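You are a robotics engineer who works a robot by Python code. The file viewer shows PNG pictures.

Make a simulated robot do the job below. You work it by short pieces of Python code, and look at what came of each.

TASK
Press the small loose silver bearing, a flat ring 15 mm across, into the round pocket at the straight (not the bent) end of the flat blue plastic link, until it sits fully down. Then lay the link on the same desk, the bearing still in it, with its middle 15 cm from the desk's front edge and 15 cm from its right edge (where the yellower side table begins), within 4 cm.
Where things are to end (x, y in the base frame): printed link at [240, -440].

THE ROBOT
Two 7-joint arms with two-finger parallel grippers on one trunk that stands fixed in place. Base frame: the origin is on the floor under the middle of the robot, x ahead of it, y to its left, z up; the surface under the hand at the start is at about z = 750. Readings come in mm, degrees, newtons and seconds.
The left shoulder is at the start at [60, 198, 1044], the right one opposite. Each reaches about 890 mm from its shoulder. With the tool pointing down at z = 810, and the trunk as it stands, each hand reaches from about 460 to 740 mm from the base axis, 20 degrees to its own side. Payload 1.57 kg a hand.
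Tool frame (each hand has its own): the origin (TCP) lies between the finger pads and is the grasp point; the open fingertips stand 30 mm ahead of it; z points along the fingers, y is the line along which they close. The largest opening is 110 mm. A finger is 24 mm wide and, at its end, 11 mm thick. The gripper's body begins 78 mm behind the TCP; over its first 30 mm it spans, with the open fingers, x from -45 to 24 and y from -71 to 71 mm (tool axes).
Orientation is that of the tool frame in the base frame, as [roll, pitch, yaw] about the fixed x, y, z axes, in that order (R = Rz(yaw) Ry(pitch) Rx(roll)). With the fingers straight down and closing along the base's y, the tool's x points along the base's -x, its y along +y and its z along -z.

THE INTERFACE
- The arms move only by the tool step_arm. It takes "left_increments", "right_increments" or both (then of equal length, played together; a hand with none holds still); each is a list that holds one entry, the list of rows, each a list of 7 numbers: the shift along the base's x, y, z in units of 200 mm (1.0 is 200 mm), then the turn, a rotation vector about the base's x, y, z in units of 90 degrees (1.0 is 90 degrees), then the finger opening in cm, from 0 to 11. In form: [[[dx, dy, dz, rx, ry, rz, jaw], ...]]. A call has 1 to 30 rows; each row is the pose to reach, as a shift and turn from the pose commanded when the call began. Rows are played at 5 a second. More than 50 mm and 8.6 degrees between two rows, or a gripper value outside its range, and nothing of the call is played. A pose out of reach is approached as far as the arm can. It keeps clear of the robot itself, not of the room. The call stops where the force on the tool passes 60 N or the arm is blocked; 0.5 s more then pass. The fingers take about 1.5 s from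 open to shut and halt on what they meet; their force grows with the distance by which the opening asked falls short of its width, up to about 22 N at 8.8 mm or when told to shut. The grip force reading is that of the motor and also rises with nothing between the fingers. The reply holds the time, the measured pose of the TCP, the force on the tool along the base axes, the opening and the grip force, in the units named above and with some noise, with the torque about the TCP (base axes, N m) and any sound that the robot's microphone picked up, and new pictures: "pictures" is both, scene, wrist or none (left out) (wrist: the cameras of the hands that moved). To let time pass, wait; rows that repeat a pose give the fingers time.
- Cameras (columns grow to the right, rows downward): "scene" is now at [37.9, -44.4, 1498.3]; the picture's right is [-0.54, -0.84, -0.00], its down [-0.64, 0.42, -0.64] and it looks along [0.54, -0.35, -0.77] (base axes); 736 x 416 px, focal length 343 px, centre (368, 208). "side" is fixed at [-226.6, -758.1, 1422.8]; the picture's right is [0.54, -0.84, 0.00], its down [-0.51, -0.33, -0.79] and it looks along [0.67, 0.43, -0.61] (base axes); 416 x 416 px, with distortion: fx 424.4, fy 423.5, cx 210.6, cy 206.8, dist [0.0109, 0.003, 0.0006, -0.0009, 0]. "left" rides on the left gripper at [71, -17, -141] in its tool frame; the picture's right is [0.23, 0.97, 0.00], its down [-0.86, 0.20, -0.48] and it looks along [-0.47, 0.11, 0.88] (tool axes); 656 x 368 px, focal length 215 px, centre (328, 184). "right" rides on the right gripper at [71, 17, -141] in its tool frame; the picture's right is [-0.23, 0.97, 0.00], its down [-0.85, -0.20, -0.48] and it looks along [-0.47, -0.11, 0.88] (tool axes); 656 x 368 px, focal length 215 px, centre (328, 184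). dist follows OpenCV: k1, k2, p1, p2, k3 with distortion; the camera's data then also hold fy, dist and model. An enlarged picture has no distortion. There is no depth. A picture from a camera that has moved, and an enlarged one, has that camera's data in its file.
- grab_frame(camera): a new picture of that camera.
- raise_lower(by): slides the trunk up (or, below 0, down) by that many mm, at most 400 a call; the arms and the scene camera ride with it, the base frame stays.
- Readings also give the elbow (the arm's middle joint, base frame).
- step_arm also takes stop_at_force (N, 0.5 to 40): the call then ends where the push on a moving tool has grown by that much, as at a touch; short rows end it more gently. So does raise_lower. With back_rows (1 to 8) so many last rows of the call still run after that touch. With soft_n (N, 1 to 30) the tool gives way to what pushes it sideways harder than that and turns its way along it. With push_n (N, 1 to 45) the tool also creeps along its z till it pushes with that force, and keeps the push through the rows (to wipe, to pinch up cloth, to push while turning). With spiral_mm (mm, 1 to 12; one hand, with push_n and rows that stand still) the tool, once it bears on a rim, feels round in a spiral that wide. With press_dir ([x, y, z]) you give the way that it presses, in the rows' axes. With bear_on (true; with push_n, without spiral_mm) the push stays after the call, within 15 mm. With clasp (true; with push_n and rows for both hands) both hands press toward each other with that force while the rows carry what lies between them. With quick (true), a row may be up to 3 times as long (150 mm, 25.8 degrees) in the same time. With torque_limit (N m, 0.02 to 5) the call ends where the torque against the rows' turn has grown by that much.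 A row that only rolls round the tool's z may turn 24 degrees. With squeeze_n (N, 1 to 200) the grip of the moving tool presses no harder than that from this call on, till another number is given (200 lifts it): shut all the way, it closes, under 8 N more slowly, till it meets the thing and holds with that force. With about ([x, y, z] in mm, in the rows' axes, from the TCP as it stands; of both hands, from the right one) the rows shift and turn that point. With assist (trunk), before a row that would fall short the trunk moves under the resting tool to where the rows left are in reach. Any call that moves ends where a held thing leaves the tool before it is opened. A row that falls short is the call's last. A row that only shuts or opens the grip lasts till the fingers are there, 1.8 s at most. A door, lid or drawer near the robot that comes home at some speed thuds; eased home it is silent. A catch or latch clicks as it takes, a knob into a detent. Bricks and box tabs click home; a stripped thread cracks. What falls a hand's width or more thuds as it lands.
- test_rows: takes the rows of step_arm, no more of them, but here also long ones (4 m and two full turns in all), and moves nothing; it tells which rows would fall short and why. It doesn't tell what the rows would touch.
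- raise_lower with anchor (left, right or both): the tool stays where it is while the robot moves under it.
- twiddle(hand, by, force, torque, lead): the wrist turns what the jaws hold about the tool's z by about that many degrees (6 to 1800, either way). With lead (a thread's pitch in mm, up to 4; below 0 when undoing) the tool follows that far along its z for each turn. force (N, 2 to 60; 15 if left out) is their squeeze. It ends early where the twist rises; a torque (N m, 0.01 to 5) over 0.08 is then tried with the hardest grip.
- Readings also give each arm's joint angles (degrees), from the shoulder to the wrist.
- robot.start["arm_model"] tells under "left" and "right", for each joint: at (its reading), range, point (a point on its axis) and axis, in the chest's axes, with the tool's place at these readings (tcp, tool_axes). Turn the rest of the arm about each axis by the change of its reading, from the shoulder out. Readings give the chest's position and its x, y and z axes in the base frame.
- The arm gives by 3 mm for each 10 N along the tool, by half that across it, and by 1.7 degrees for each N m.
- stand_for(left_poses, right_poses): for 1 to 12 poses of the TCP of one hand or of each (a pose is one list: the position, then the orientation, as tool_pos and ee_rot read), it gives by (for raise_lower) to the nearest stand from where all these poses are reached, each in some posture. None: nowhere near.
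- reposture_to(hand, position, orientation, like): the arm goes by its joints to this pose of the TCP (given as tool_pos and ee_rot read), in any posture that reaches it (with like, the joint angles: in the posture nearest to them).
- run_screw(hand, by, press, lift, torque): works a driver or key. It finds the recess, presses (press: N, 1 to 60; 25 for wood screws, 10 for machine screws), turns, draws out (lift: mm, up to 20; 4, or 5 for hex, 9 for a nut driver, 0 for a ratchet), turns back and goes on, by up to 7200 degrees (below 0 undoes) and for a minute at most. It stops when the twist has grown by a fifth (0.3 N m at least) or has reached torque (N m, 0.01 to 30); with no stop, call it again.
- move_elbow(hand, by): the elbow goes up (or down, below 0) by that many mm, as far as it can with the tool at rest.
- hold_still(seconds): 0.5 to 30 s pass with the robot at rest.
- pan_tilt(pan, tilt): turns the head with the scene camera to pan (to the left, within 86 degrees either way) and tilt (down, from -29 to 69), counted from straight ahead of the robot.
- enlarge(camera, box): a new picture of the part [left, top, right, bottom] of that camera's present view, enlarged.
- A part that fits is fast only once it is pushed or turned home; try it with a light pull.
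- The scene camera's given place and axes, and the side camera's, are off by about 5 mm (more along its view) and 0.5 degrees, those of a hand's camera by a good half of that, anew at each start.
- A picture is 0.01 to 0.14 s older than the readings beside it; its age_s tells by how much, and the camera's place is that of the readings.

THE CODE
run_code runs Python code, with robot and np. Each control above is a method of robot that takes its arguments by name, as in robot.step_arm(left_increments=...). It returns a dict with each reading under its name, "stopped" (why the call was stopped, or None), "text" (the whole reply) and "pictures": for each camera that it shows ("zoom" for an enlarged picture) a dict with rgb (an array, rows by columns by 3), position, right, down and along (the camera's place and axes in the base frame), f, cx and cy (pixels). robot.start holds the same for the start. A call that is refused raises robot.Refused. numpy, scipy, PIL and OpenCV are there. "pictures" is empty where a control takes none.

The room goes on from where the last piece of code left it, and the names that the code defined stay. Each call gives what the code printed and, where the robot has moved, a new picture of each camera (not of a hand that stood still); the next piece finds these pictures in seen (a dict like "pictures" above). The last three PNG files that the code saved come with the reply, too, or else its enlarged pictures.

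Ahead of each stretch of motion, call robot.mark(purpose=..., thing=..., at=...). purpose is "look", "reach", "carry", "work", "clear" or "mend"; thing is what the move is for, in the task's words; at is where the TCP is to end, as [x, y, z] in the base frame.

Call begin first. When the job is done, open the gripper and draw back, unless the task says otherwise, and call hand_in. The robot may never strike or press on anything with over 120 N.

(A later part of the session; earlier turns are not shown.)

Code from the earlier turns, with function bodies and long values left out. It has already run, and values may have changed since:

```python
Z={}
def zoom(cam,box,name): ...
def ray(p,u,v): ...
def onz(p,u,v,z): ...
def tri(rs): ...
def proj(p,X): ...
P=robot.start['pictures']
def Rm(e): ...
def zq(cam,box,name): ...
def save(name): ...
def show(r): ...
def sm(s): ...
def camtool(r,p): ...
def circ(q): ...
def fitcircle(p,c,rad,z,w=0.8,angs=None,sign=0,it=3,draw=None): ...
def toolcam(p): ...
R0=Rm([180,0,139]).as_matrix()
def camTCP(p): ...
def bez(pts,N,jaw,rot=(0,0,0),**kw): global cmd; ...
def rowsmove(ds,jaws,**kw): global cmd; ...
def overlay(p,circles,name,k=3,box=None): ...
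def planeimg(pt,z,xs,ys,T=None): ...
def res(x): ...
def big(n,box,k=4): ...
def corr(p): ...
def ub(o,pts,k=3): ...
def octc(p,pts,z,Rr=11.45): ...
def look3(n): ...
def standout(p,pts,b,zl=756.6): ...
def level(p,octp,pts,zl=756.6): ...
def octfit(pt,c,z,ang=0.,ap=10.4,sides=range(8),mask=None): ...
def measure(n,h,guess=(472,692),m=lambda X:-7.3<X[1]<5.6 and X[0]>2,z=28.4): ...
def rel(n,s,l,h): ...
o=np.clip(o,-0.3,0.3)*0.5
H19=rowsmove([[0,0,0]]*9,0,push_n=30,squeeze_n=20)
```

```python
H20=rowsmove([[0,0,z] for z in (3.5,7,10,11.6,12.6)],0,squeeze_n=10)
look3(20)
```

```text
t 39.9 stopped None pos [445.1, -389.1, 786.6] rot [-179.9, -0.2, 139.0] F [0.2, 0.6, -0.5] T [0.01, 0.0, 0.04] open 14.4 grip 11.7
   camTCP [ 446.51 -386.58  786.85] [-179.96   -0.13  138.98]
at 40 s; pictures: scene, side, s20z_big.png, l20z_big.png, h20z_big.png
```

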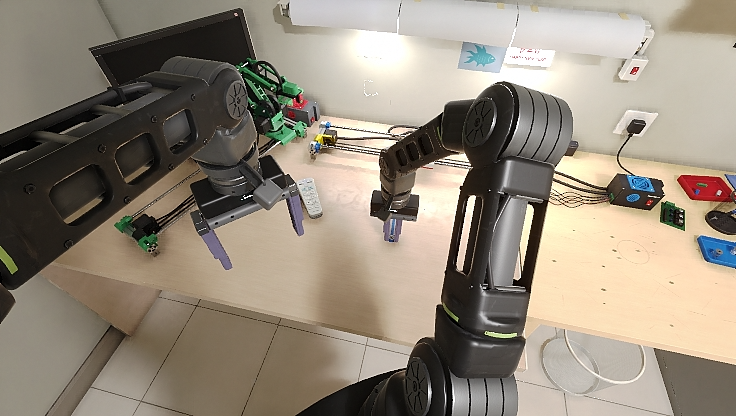

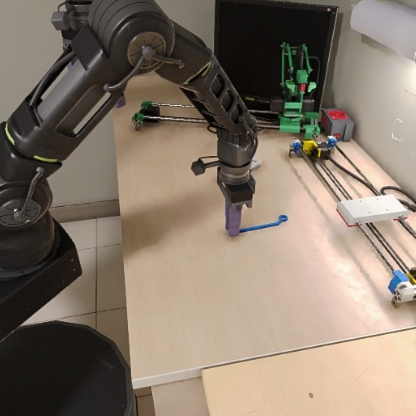

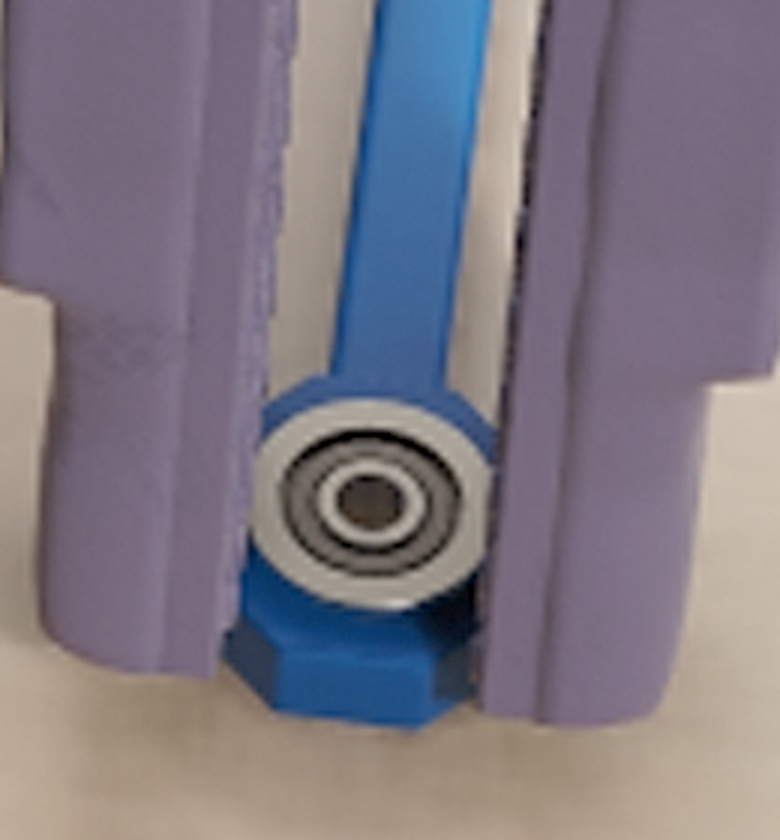

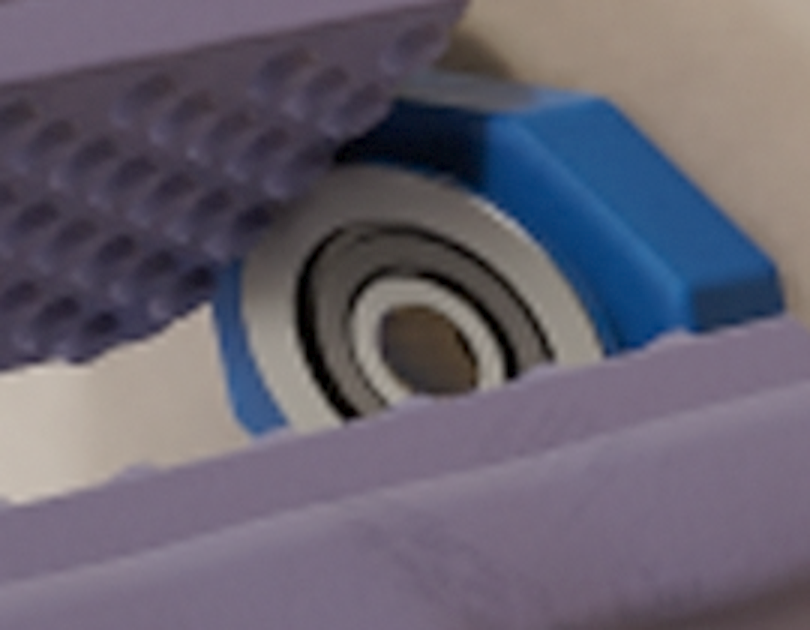

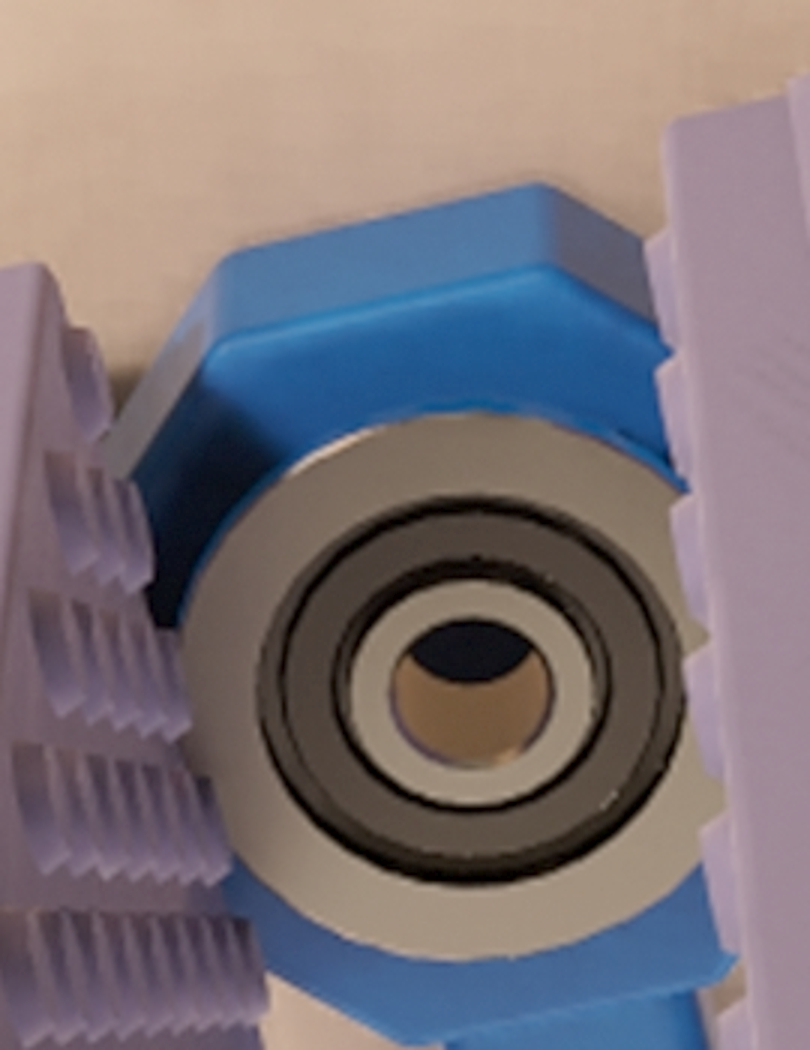

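```python
H21=rowsmove([[0,0,1],[0,0,2.1]],0)
look3(21)
```

```text
t 40.5 stopped None pos [445.5, -388.6, 788.9] rot [-179.9, -0.2, 139.0] F [0.2, 0.3, 0.7] T [0.0, 0.01, 0.04] open 14.4 grip 11.3
   camTCP [ 445.4  -387.92  790.34] [-179.98   -0.21  138.99]
at 41 s; pictures: scene, side, s21z_big.png, l21z_big.png, h21z_big.png
```

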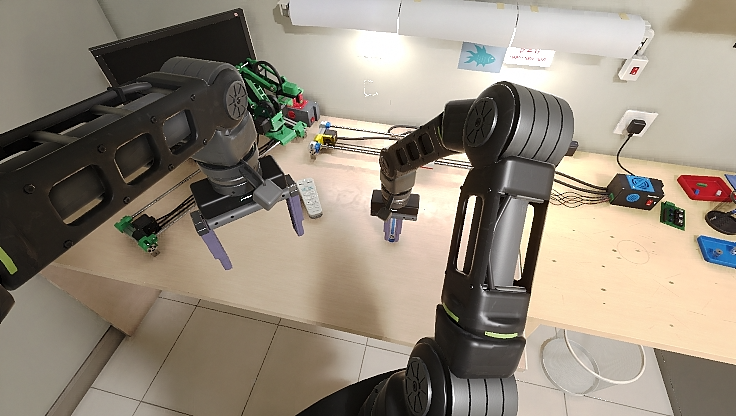

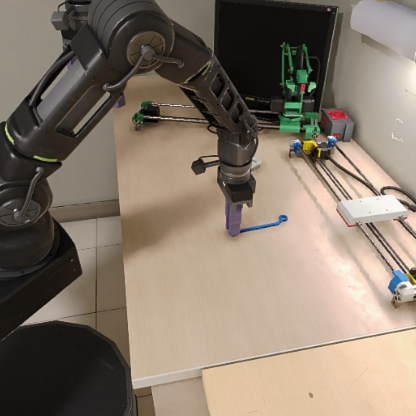

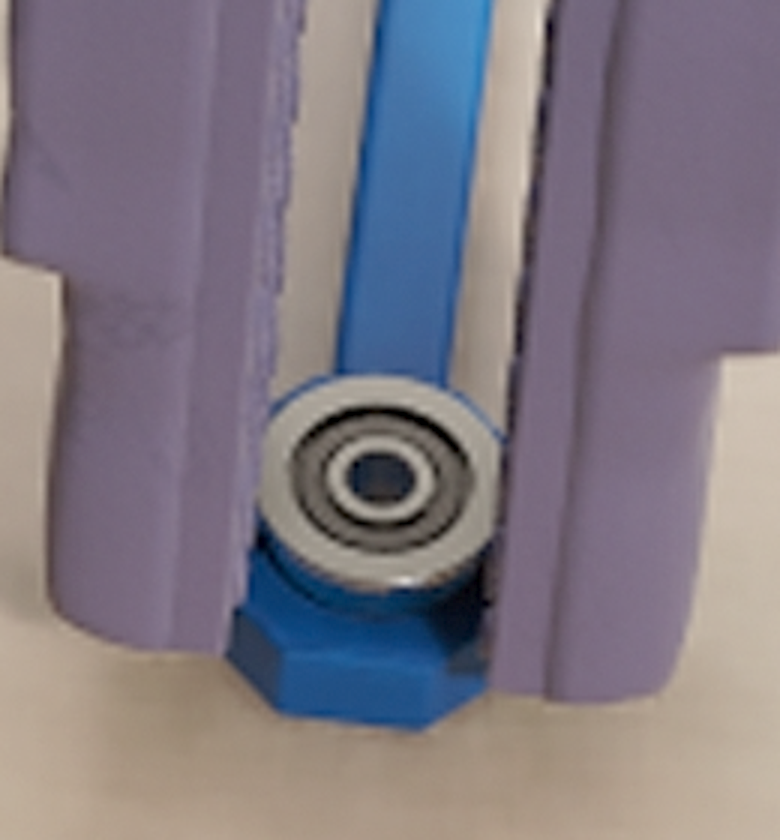

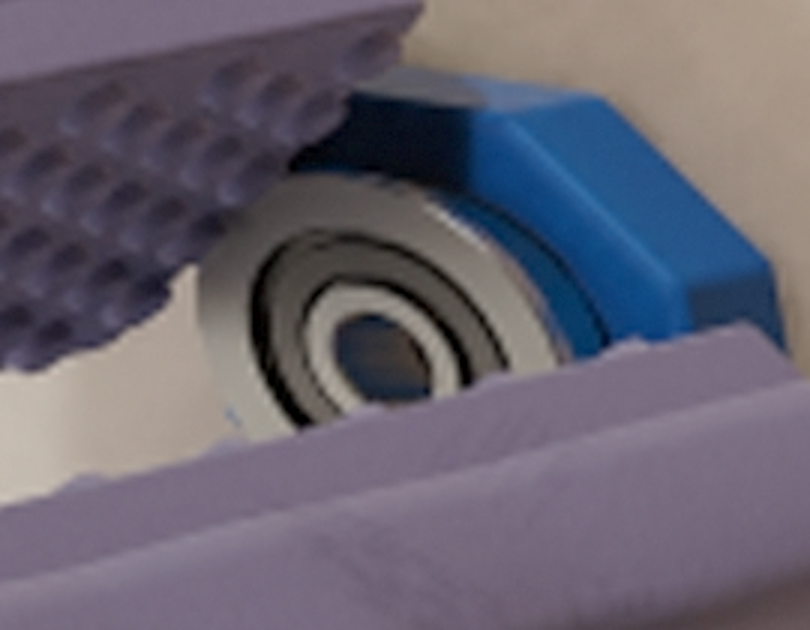

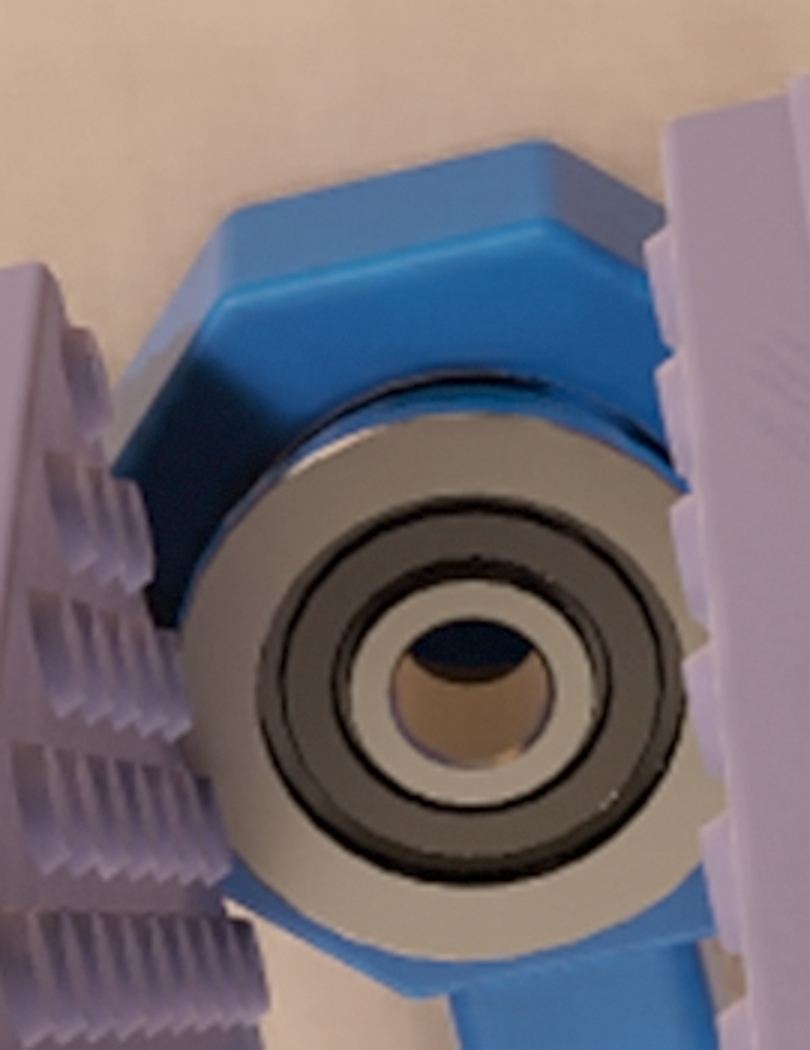

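```python
robot.mark(purpose='work',thing='small silver bearing',at=[447,-388.5,788])
H22=rowsmove([[0,0,-z] for z in np.arange(0.9,6.4,0.9)],0,stop_at_force=4)
d=R0@np.array([-1.5,0,0])
H23=rowsmove([[0,0,0],[0,0,2],d*0.5+[0,0,6],d+[0,0,8]],2.1)
look3(23)
```

```text
t 42.2 stopped stopped in row 6 (right hand): the force on the tool changed by as much as was asked; the commanded pose now lies on the row's line, as far along as the tool got pos [446.7, -387.8, 786.8] rot [-179.9, -0.2, 139.0] F [0.2, -0.4, 1.3] T [0.0, 0.02, 0.01] open 14.4 grip 11.3
   camTCP [ 446.35 -388.32  786.87] [-179.93   -0.2   139.01]
["stopped in row 6 (right hand): the force on the tool changed by as much as was asked; the commanded pose now lies on the row's line, as far along as the tool got"]
t 43.8 stopped None pos [448.0, -387.9, 794.1] rot [-179.9, -0.3, 139.0] F [-0.3, -0.7, -0.3] T [0.0, -0.02, -0.03] open 21.2 grip 0.1
   camTCP [ 446.63 -387.82  796.57] [-179.94   -0.12  139.02]
at 44 s; pictures: scene, right, side, s23z_big.png, l23z_big.png, h23z_big.png
```

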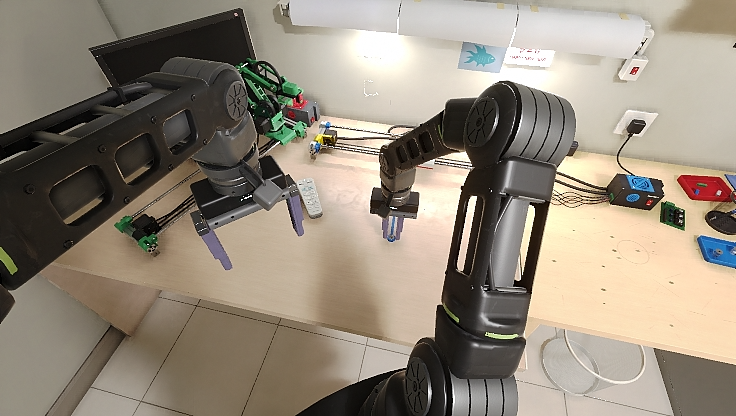

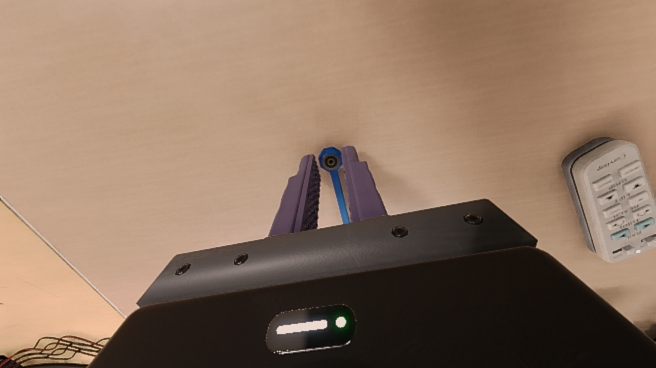

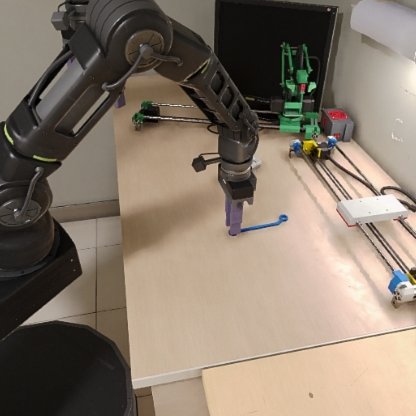

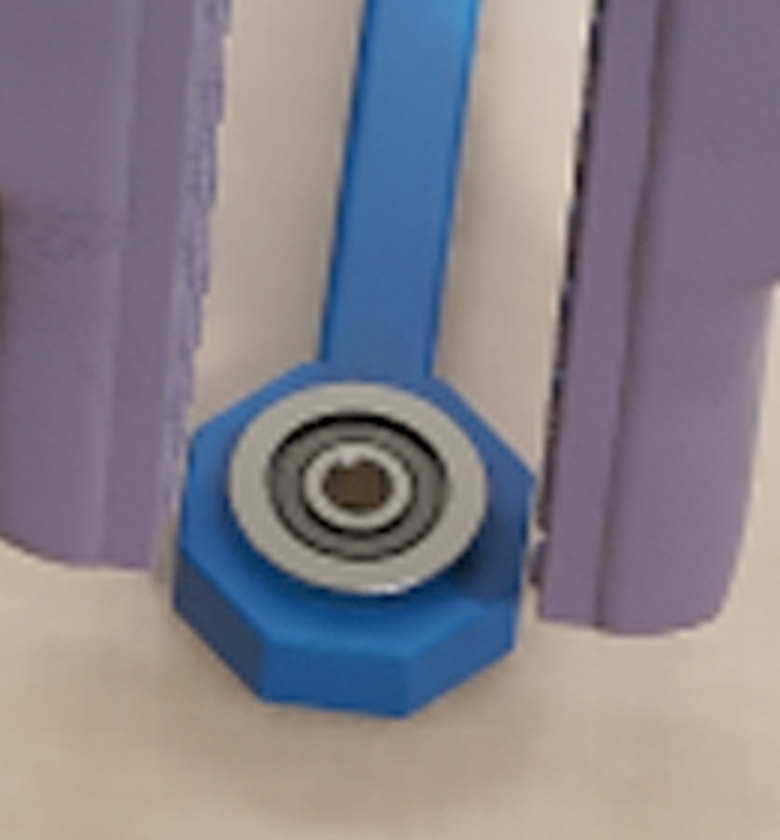

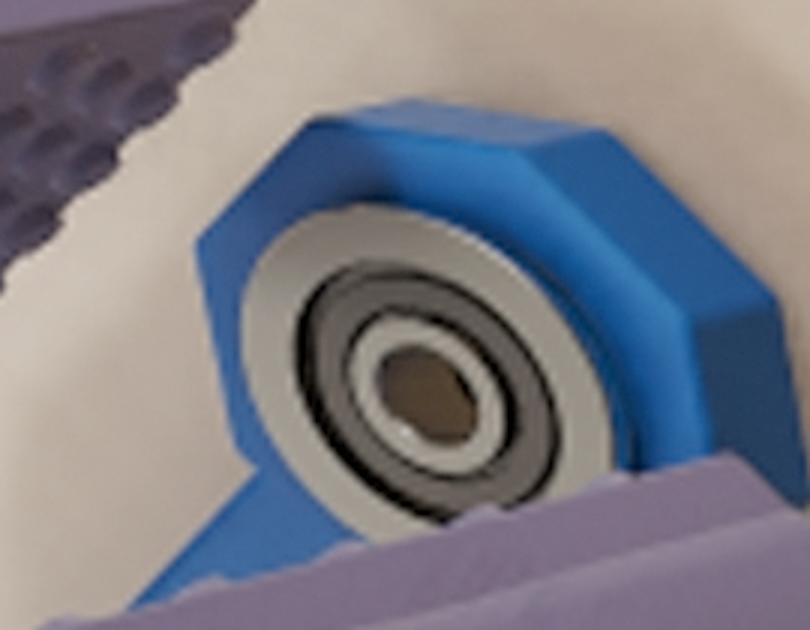

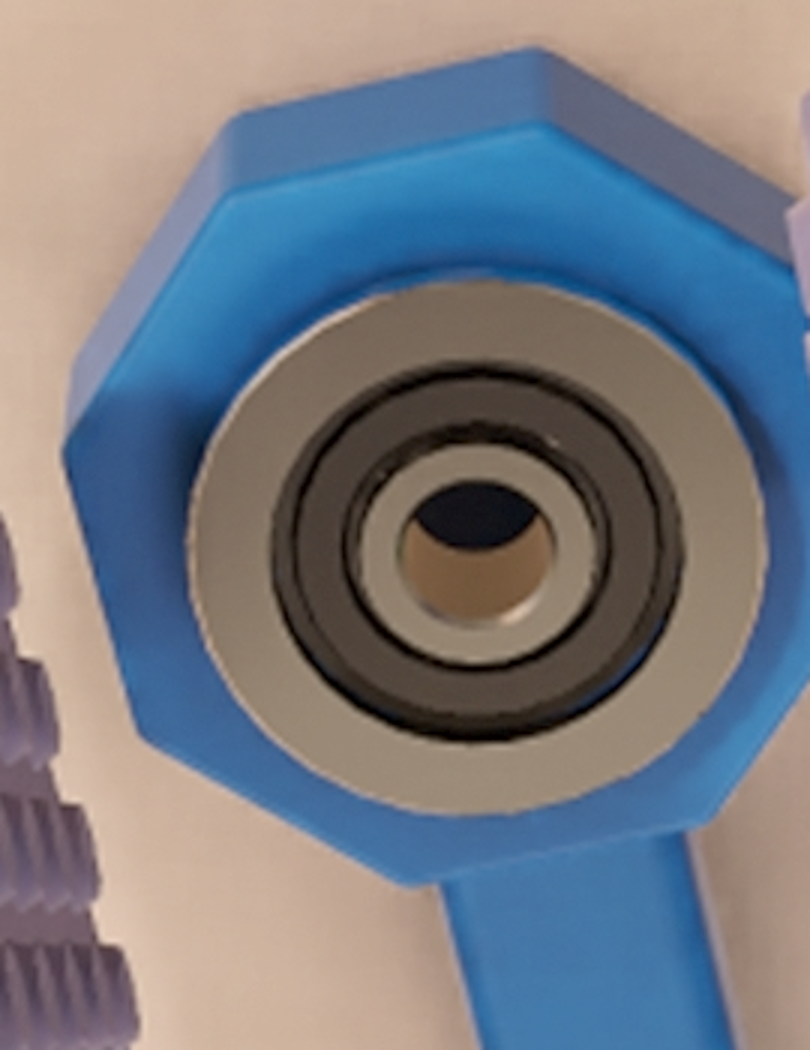

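```python
pt=toolcam(Z['h23z']);z=35.5
c,D,e=fitcircle(pt,onz(pt,*ub((180,10),[(477,553)])[0],z),5.5,z,w=0.5,sign=1);x,e2=octfit(pt,c,z+1.8);print(c,D,x)
d=R0@np.array([c[0],c[1],0])*0.7
H24=rowsmove([d+[0,0,-1],d+[0,0,-2.2],d+[0,0,-3.2]],0,squeeze_n=200)
if not H24['stopped'] and H24['right_opening']<3:
    H25=rowsmove([[0,0,0]]*12,0,push_n=45)
    if not H25['stopped']:
        here=np.array(H25['right_tool_pos']);cmd=np.array([here[0]+1,here[1],788.1-0.39*H25['right_contact_force'][2]])
        a=np.radians(x[2]);g=R0@(-58*np.array([np.cos(a),np.sin(a),0]));goal=np.array([here[0]+g[0],here[1]+g[1],797.])
        robot.mark(purpose='reach',thing='flat blue plastic link',at=[float(goal[0]),float(goal[1]),782])
        up=lambda z:np.array([0,0,z-cmd[2]]);gg=(goal-cmd)*[1,1,0]
        H26=rowsmove([up(776),up(784),up(793),up(800)+gg*0.05,up(804)+gg*0.25,up(805)+gg*0.55,up(803)+gg*0.82,up(800)+gg*0.96,up(797)+gg],[0,0,0,0,1.4,2.6,2.6,2.6,2.6])
        zq('side',[220,190,295,265],'d26w');save('d26w')
        zq('right',[190,55,450,235],'h26w');save('h26w')
        zq('side',[222,222,244,244],'d26');big('d26',(60,100,330,330),3)
```

```text
[-0.95  0.4 ] 11.021 [-0.53  0.4  -0.27 10.34]
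t 44.5 stopped None pos [449.2, -388.8, 792.2] rot [-180.0, -0.1, 139.0] F [0.4, 0.4, -1.2] T [0.02, 0.0, 0.05] open 0.0 grip 16.7
   camTCP [ 448.31 -388.89  792.5 ] [179.97  -0.07 139.06]
t 47.1 stopped None pos [449.5, -388.0, 786.9] rot [180.0, 0.3, 139.1] F [-7.6, 1.3, 43.6] T [0.06, 0.21, 0.0] open 0.0 grip 16.7
   camTCP [ 448.   -388.11  787.4 ] [179.94   0.17 138.97]
t 49.3 stopped None pos [492.0, -427.5, 795.3] rot [179.9, -0.1, 139.0] F [0.0, -0.4, -0.5] T [0.01, -0.02, 0.03] open 26.1 grip 0.1
   camTCP [ 490.54 -427.5   795.24] [179.9   -0.02 138.99]
at 49 s; pictures: scene, right, side, d26w.png, h26w.png, d26_big.png
```

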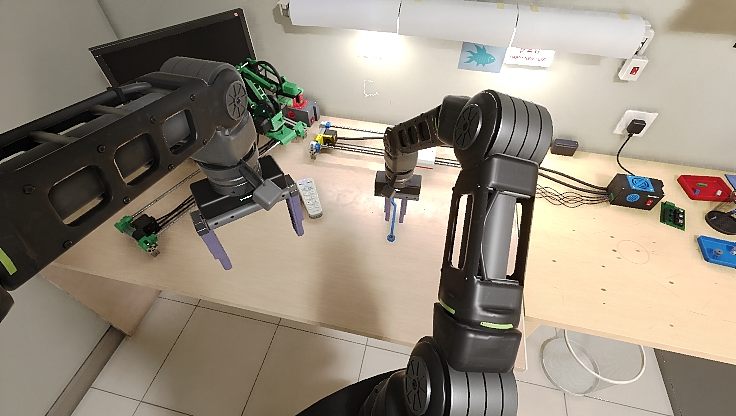

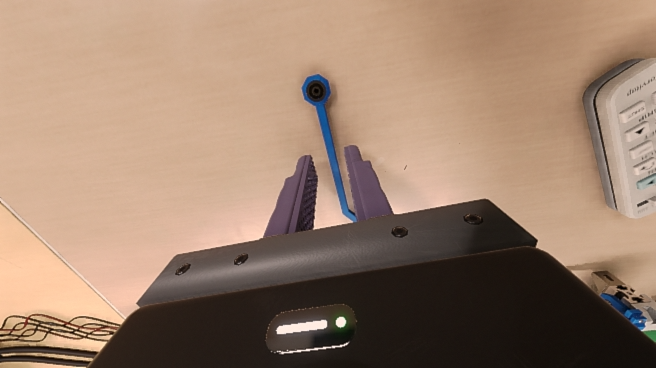

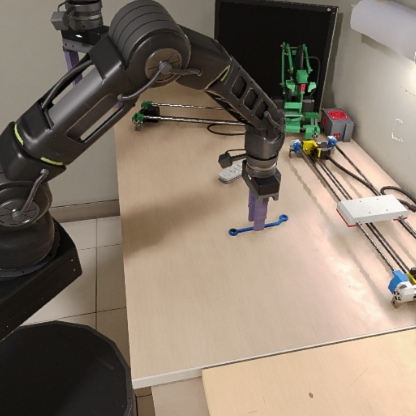

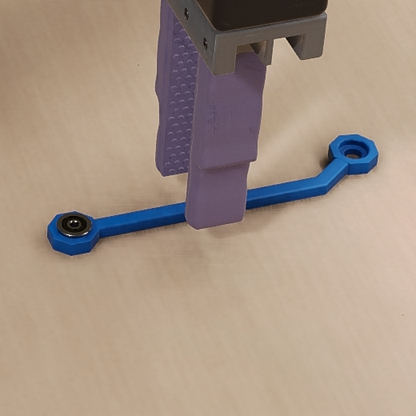

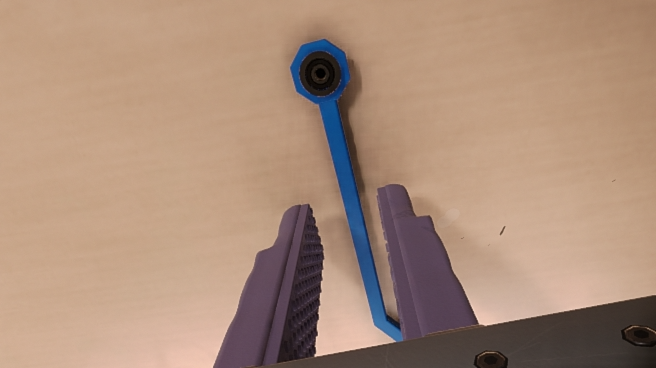

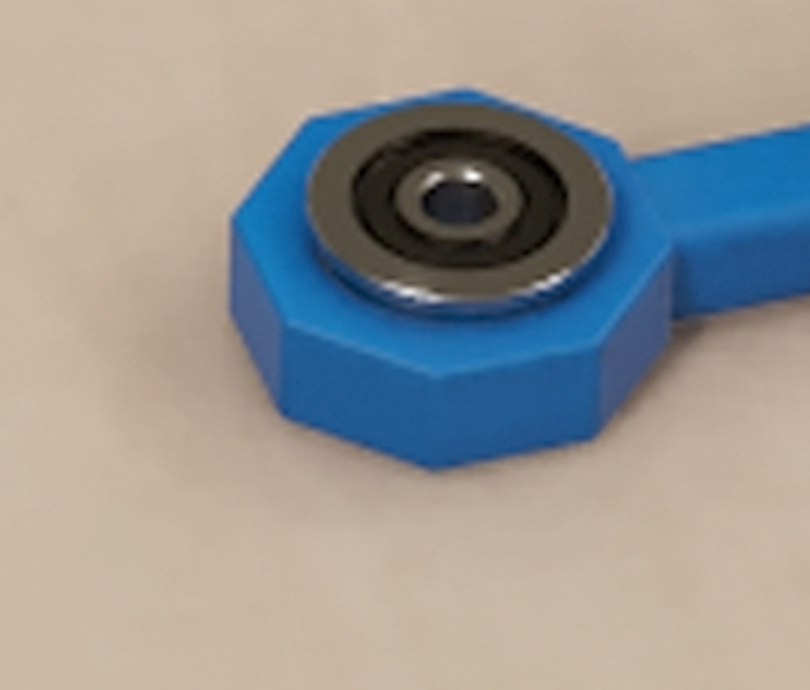

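```python
print(standout(Z['d26'],ub((60,100),[(229,217),(305,119),(464,86),(615,139),(673,243),(598,348),(436,376),(283,323)]),ub((60,100),[(460,198)])[0]))
pt=toolcam(Z['h26w'])
pts=[onz(pt,u,v,39) for u,v in [(320,72),(333,120),(353,215),(376,305)]];print(pts)
yb=np.interp(0,[pts[3][0],pts[1][0]],[pts[3][1],pts[1][1]]);print(yb)
cmd=np.array([491.5,-427.5,795.3])
d=R0@np.array([0,yb,0])
H27=rowsmove([d*0.4+[0,0,-3],d*0.8+[0,0,-7],d+[0,0,-10.5],d+[0,0,-12.5],d+[0,0,-13.5]],[2.6,2.3,2.0,2.0,2.0],stop_at_force=4)
H28=rowsmove([[0,0,0]]*3,0,squeeze_n=16)
zq('right',[190,55,450,235],'h28w');save('h28w')
zq('side',[220,190,295,265],'d28w');save('d28w')
```

```text
('centre', array([ 450.15, -384.81]), 'D', np.float64(22.48), 'stands out', np.float64(2.21), 'aside', 0.36)
[array([56.77,  2.  , 39.  ]), array([39.17,  2.57, 39.  ]), array([-0.94,  1.51, 39.  ]), array([-48.57,   2.15,  39.  ])]
2.384524347647636
t 50.5 stopped None pos [492.5, -425.9, 782.3] rot [-180.0, -0.3, 139.1] F [-0.1, 0.3, 0.6] T [0.0, -0.01, 0.0] open 20.1 grip 0.0
   camTCP [ 492.34 -424.16  782.84] [179.95  -0.29 138.86]
t 51.9 stopped None pos [492.5, -425.6, 782.2] rot [179.9, 0.0, 139.0] F [-0.9, -0.4, 0.6] T [-0.02, -0.02, -0.03] open 6.2 grip 21.0
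   camTCP [ 491.74 -424.25  781.5 ] [179.86   0.03 138.93]
at 52 s; pictures: scene, right, side, h28w.png, d28w.png
```

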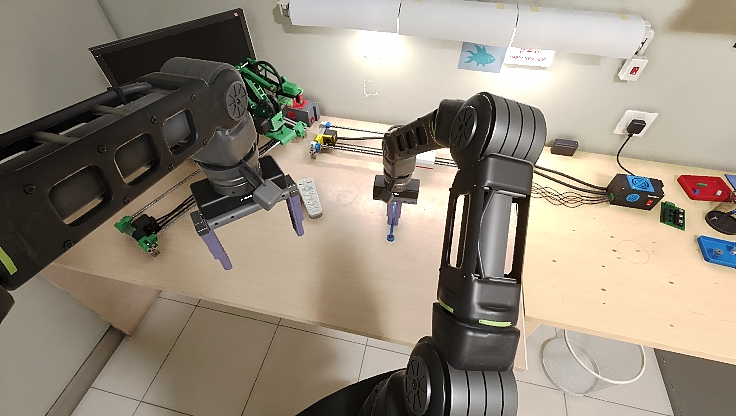

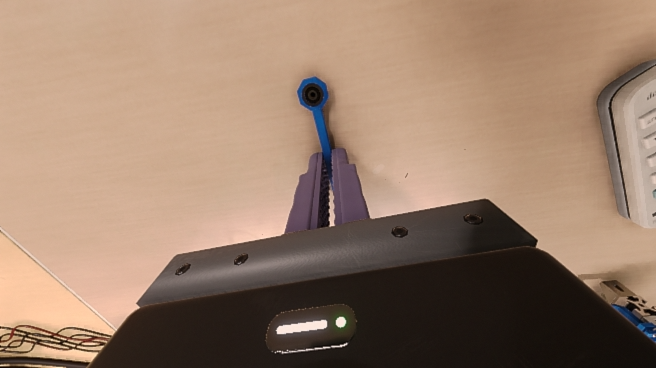

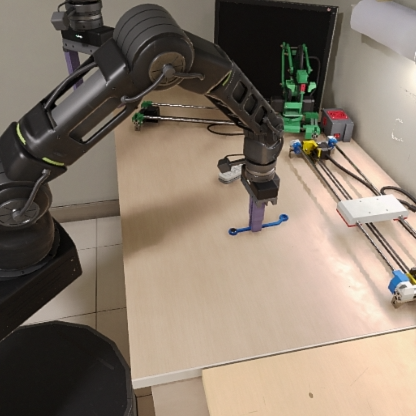

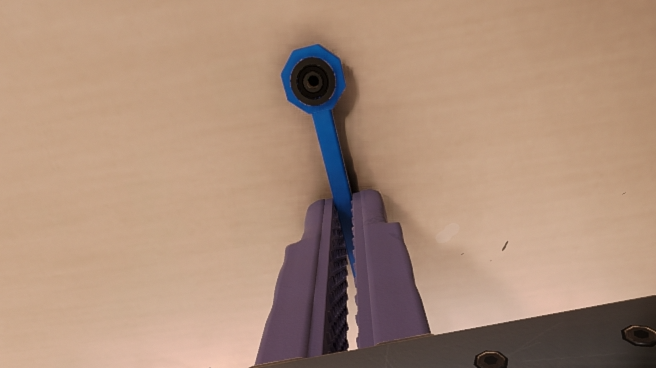

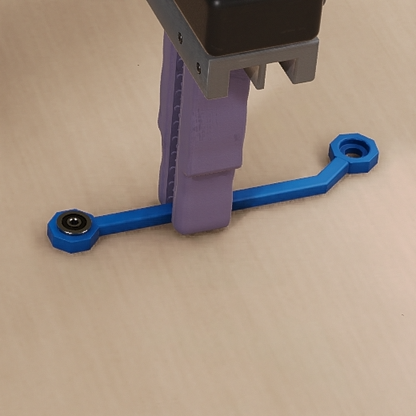

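```python
zq('scene',[378,222,406,250],'s28z');zq('left',[152,93,184,117],'l28z');zq('right',[277,74,349,114],'h28z')
big('s28z',(240,60,500,340),3);big('l28z',(190,80,460,290),3);big('h28z',(160,10,500,360),3)
pt=toolcam(Z['h28z']);z=24
c,D,e=fitcircle(pt,onz(toolcam(Z['h28w']),313,81,z),7.55,z,w=0.6);x,e2=octfit(pt,c,z+1.8);print(c,D,e,x,e2,c-x[:2])
mid=np.array([x[0]-70,4,0]);goal=np.array([240,-440,0])-R0@mid;goal[2]=787;print(cmd,goal)
print(robot.test_rows(right_increments=[[list((p-cmd)/200)+[0,0,0,0] for p in [cmd+[0,0,35],goal+[0,0,30],goal-[0,0,7],goal+[0,0,130]]]])['text'])
```

```text
[55.33  0.03] 15.363 0.041 [55.64  0.04  0.04 10.46] 0.008992806617818871 [-0.31 -0.01]
[ 493.06 -425.7   781.8 ] [ 226.54 -433.6   787.  ]
every row is in reach
at 52 s; pictures: scene, side, s28z_big.png, l28z_big.png, h28z_big.png
```

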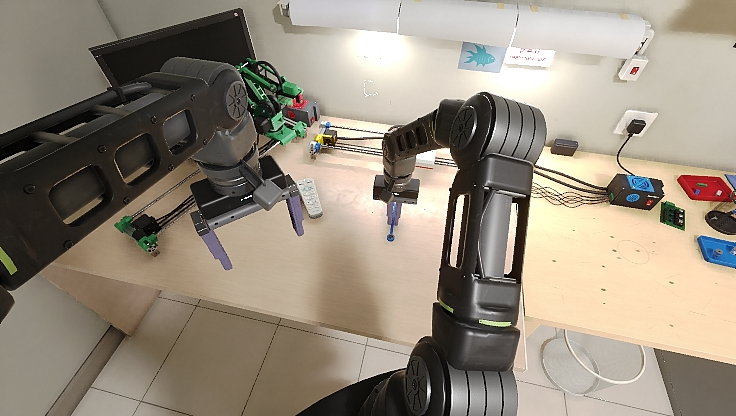

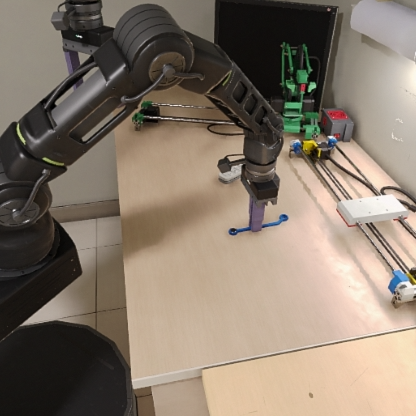

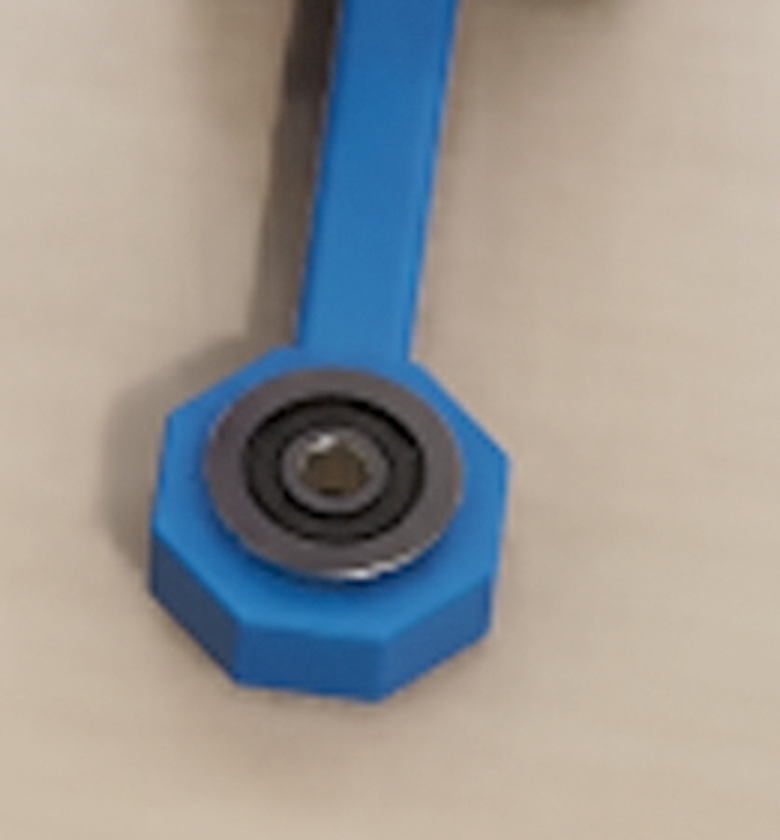

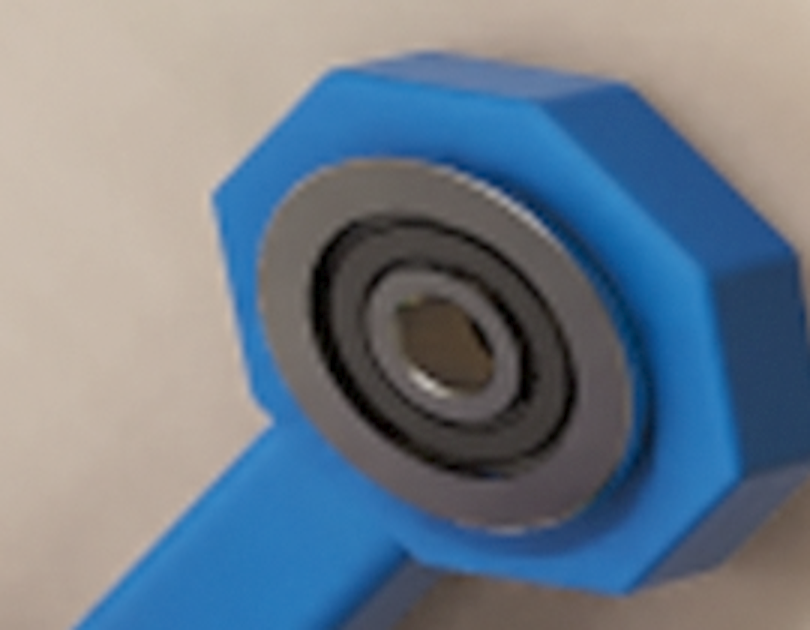

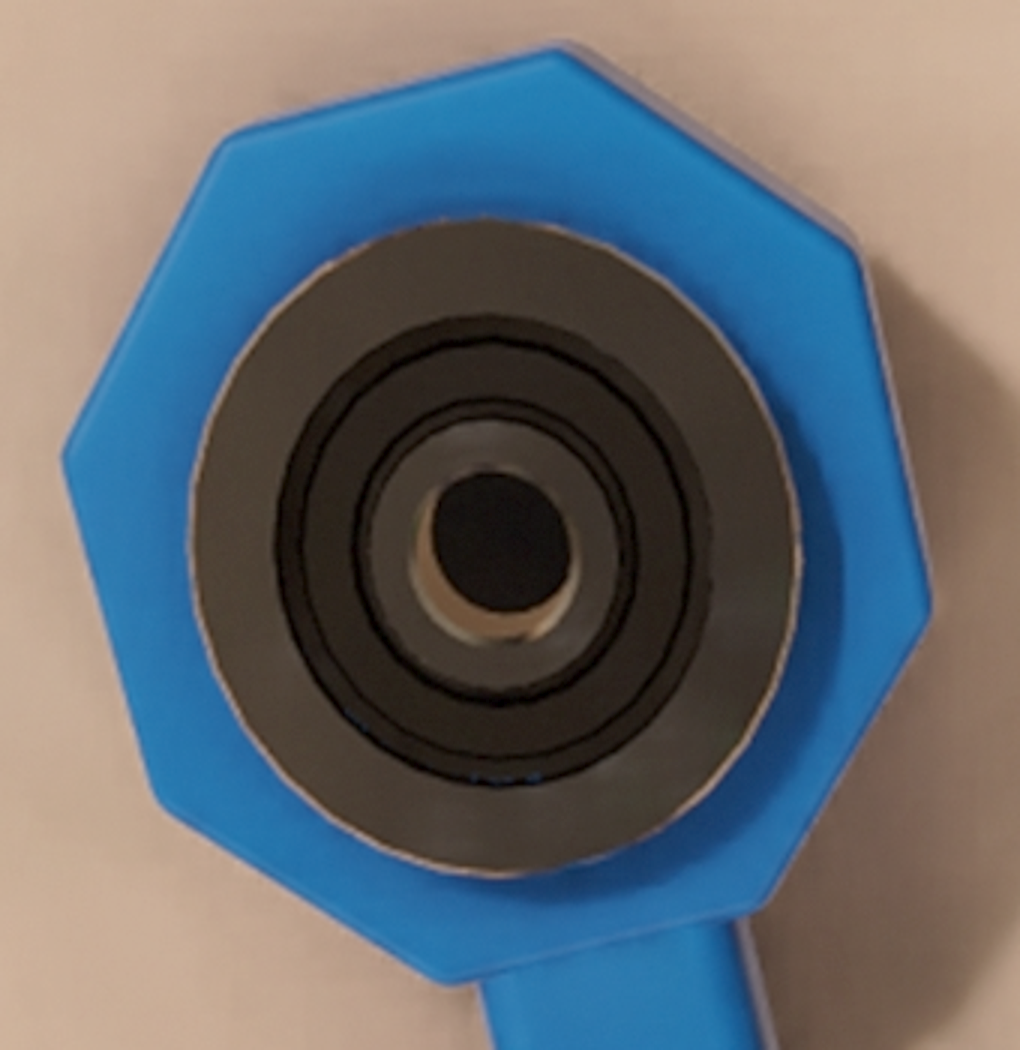

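```python
robot.mark(purpose='carry',thing='flat blue plastic link',at=[float(goal[0]),float(goal[1]),782])
H29=bez([cmd+[0,0,50],goal+[0,0,40],goal],16,0)
if not H29['stopped'] and H29['right_opening']>4:
    H30=rowsmove([[0,0,-z] for z in np.arange(1.2,10,0.9)],0,stop_at_force=3)
zq('right',[190,55,450,235],'h30w');save('h30w')
uv=proj(P['side'],[240,-440,756]);zq('side',[uv[0]-50,uv[1]-50,uv[0]+50,uv[1]+50],'d30w');save('d30w')
```

```text
t 55.6 stopped None pos [225.4, -433.3, 787.2] rot [179.8, 0.0, 139.0] F [0.4, -0.5, 0.2] T [0.03, 0.01, -0.01] open 6.2 grip 20.5
   camTCP [ 225.84 -432.48  786.64] [179.8    0.   139.09]
t 57.4 stopped stopped in row 7 (right hand): the force on the tool changed by as much as was asked; the commanded pose now lies on the row's line, as far along as the tool got pos [225.5, -433.0, 780.9] rot [179.8, 0.0, 139.0] F [0.3, 0.1, 0.5] T [-0.01, -0.01, -0.01] open 6.2 grip 20.7
   camTCP [ 225.21 -432.63  781.83] [179.86  -0.03 139.11]
["stopped in row 7 (right hand): the force on the tool changed by as much as was asked; the commanded pose now lies on the row's line, as far along as the tool got"]
at 57 s; pictures: scene, right, side, h30w.png, d30w.png
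```

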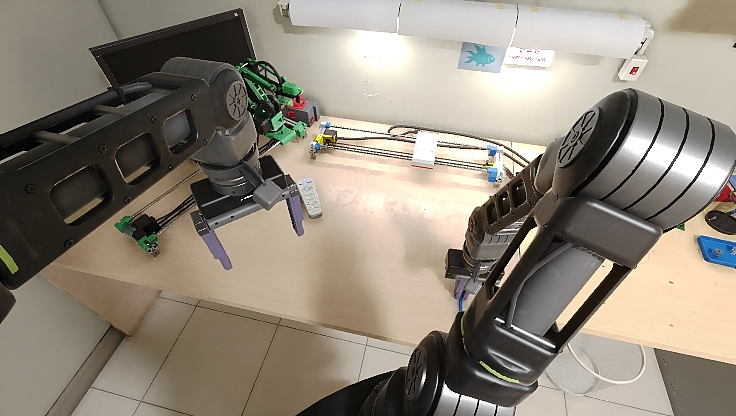

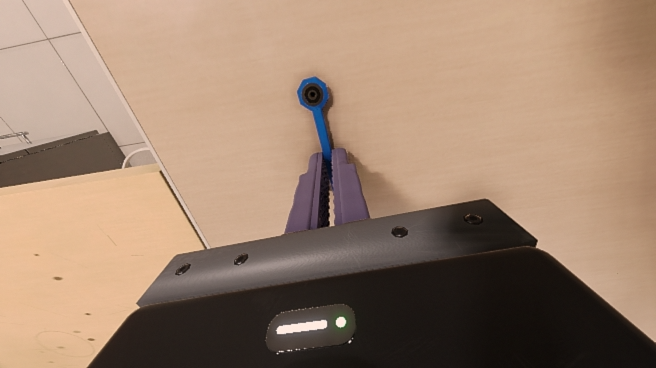

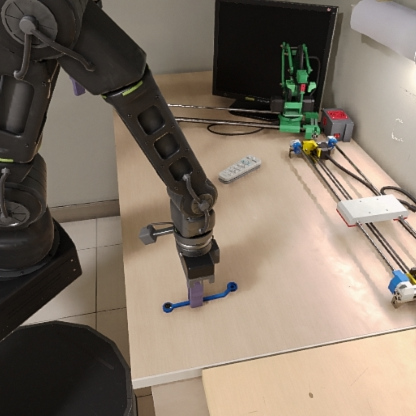

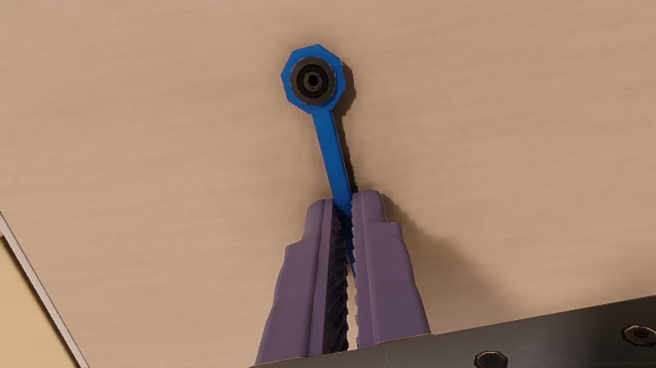

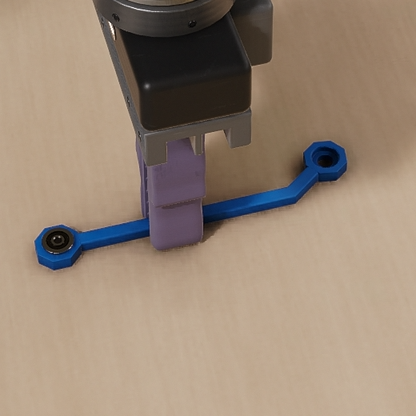

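```python
robot.mark(purpose='clear',thing='flat blue plastic link',at=[255,-440,910])
H31=rowsmove([[0,0,0],[0,0,3],[0,0,14],[3,-1,36],[10,-2,66],[19,-4,96],[27,-6,118],[30,-7,128]],[2.8,3.2,4,5,6,6,6,6])
zq('side',[uv[0]-50,uv[1]-50,uv[0]+50,uv[1]+50],'d31w');save('d31w')
A_=onz(Z['d31w'],58,243,756);B_=onz(Z['d31w'],325,157,756);M=(A_+B_)/2;print(A_,B_,M)
def dist(a,b):
    a=onz(P['side'],*a,750)[:2];b=onz(P['side'],*b,750)[:2];t=(b-a)/np.linalg.norm(b-a);v=M[:2]-a;return abs(t[0]*v[1]-t[1]*v[0])
print('front',dist((132,380),(118,200)),'right',dist((200,368),(400,329)))
u=proj(P['side'],A_);zq('side',[u[0]-11,u[1]-11,u[0]+11,u[1]+11],'d31');big('d31',(60,80,360,350),3)
u=proj(corr(H31['pictures']['right']),A_+[0,-3,0]);zq('right',[u[0]-32,u[1]-18,u[0]+32,u[1]+18],'h31');save('h31')
```

```text
t 59.8 stopped None pos [254.8, -439.9, 908.5] rot [179.8, -0.3, 138.9] F [0.2, -0.1, 0.0] T [0.0, -0.02, -0.01] open 59.8 grip 0.0
   camTCP [ 252.93 -441.13  910.2 ] [179.84  -0.12 138.96]
[ 184.83 -391.78  756.  ] [ 300.05 -470.7   756.  ] [ 242.44 -431.24  756.  ]
front 149.6072702311811 right 154.0293837254585
at 60 s; pictures: scene, right, side, d31w.png, d31_big.png, h31.png
```

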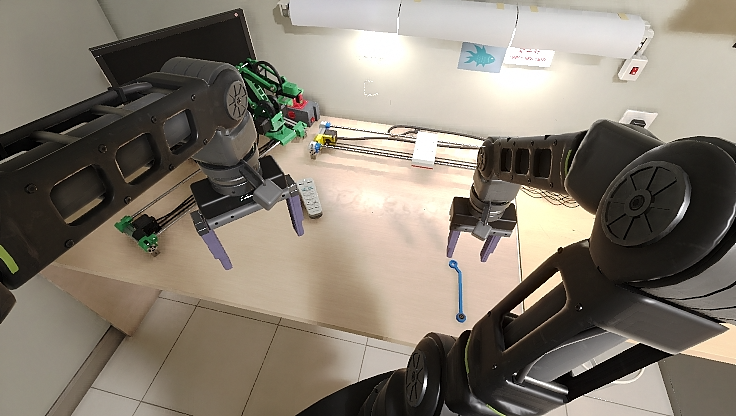

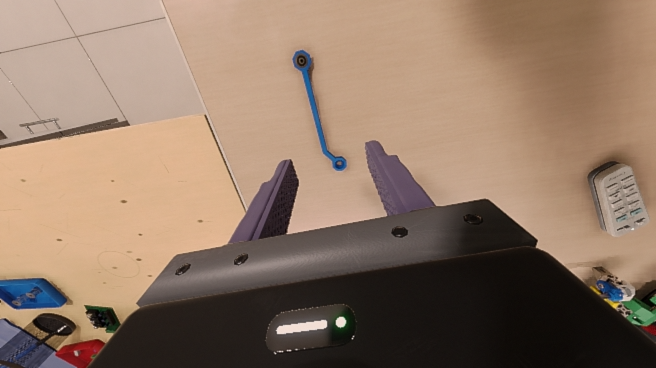

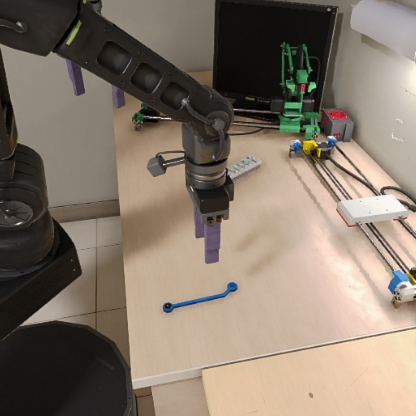

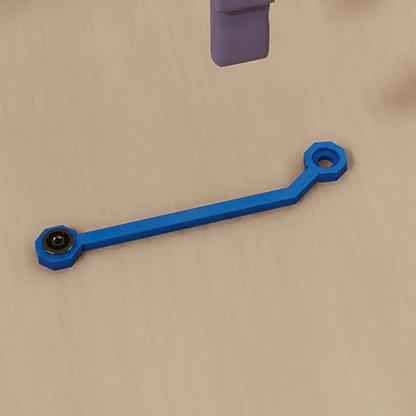

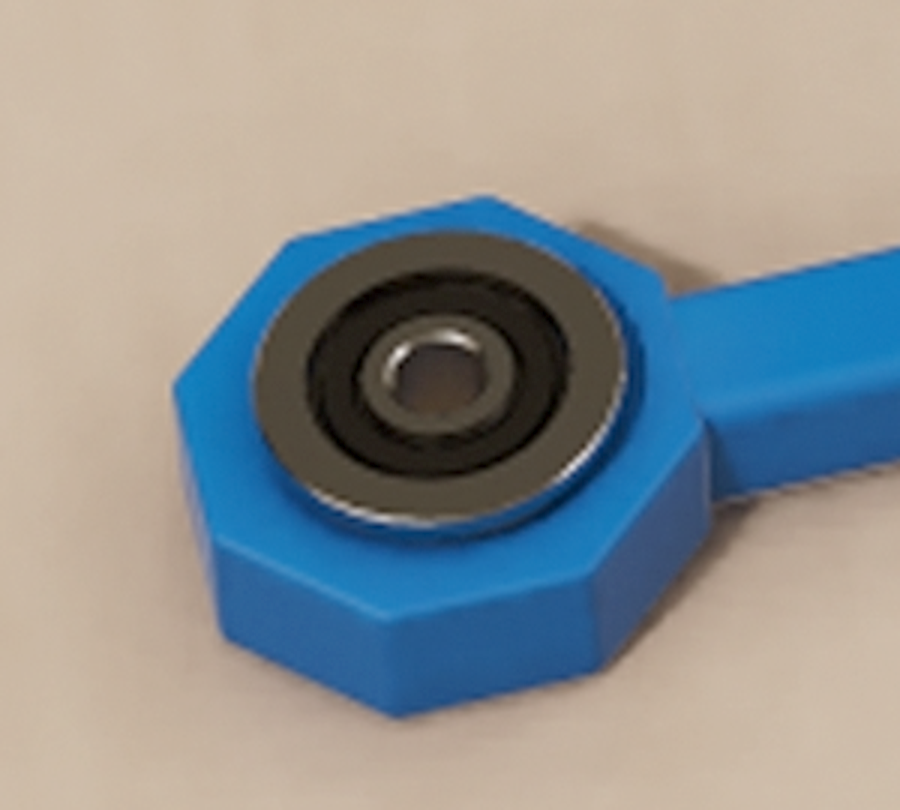

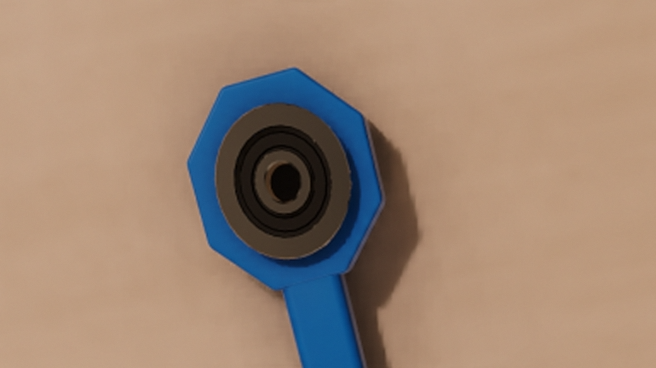

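Request:
hand_in()

```text
Handed in.
```

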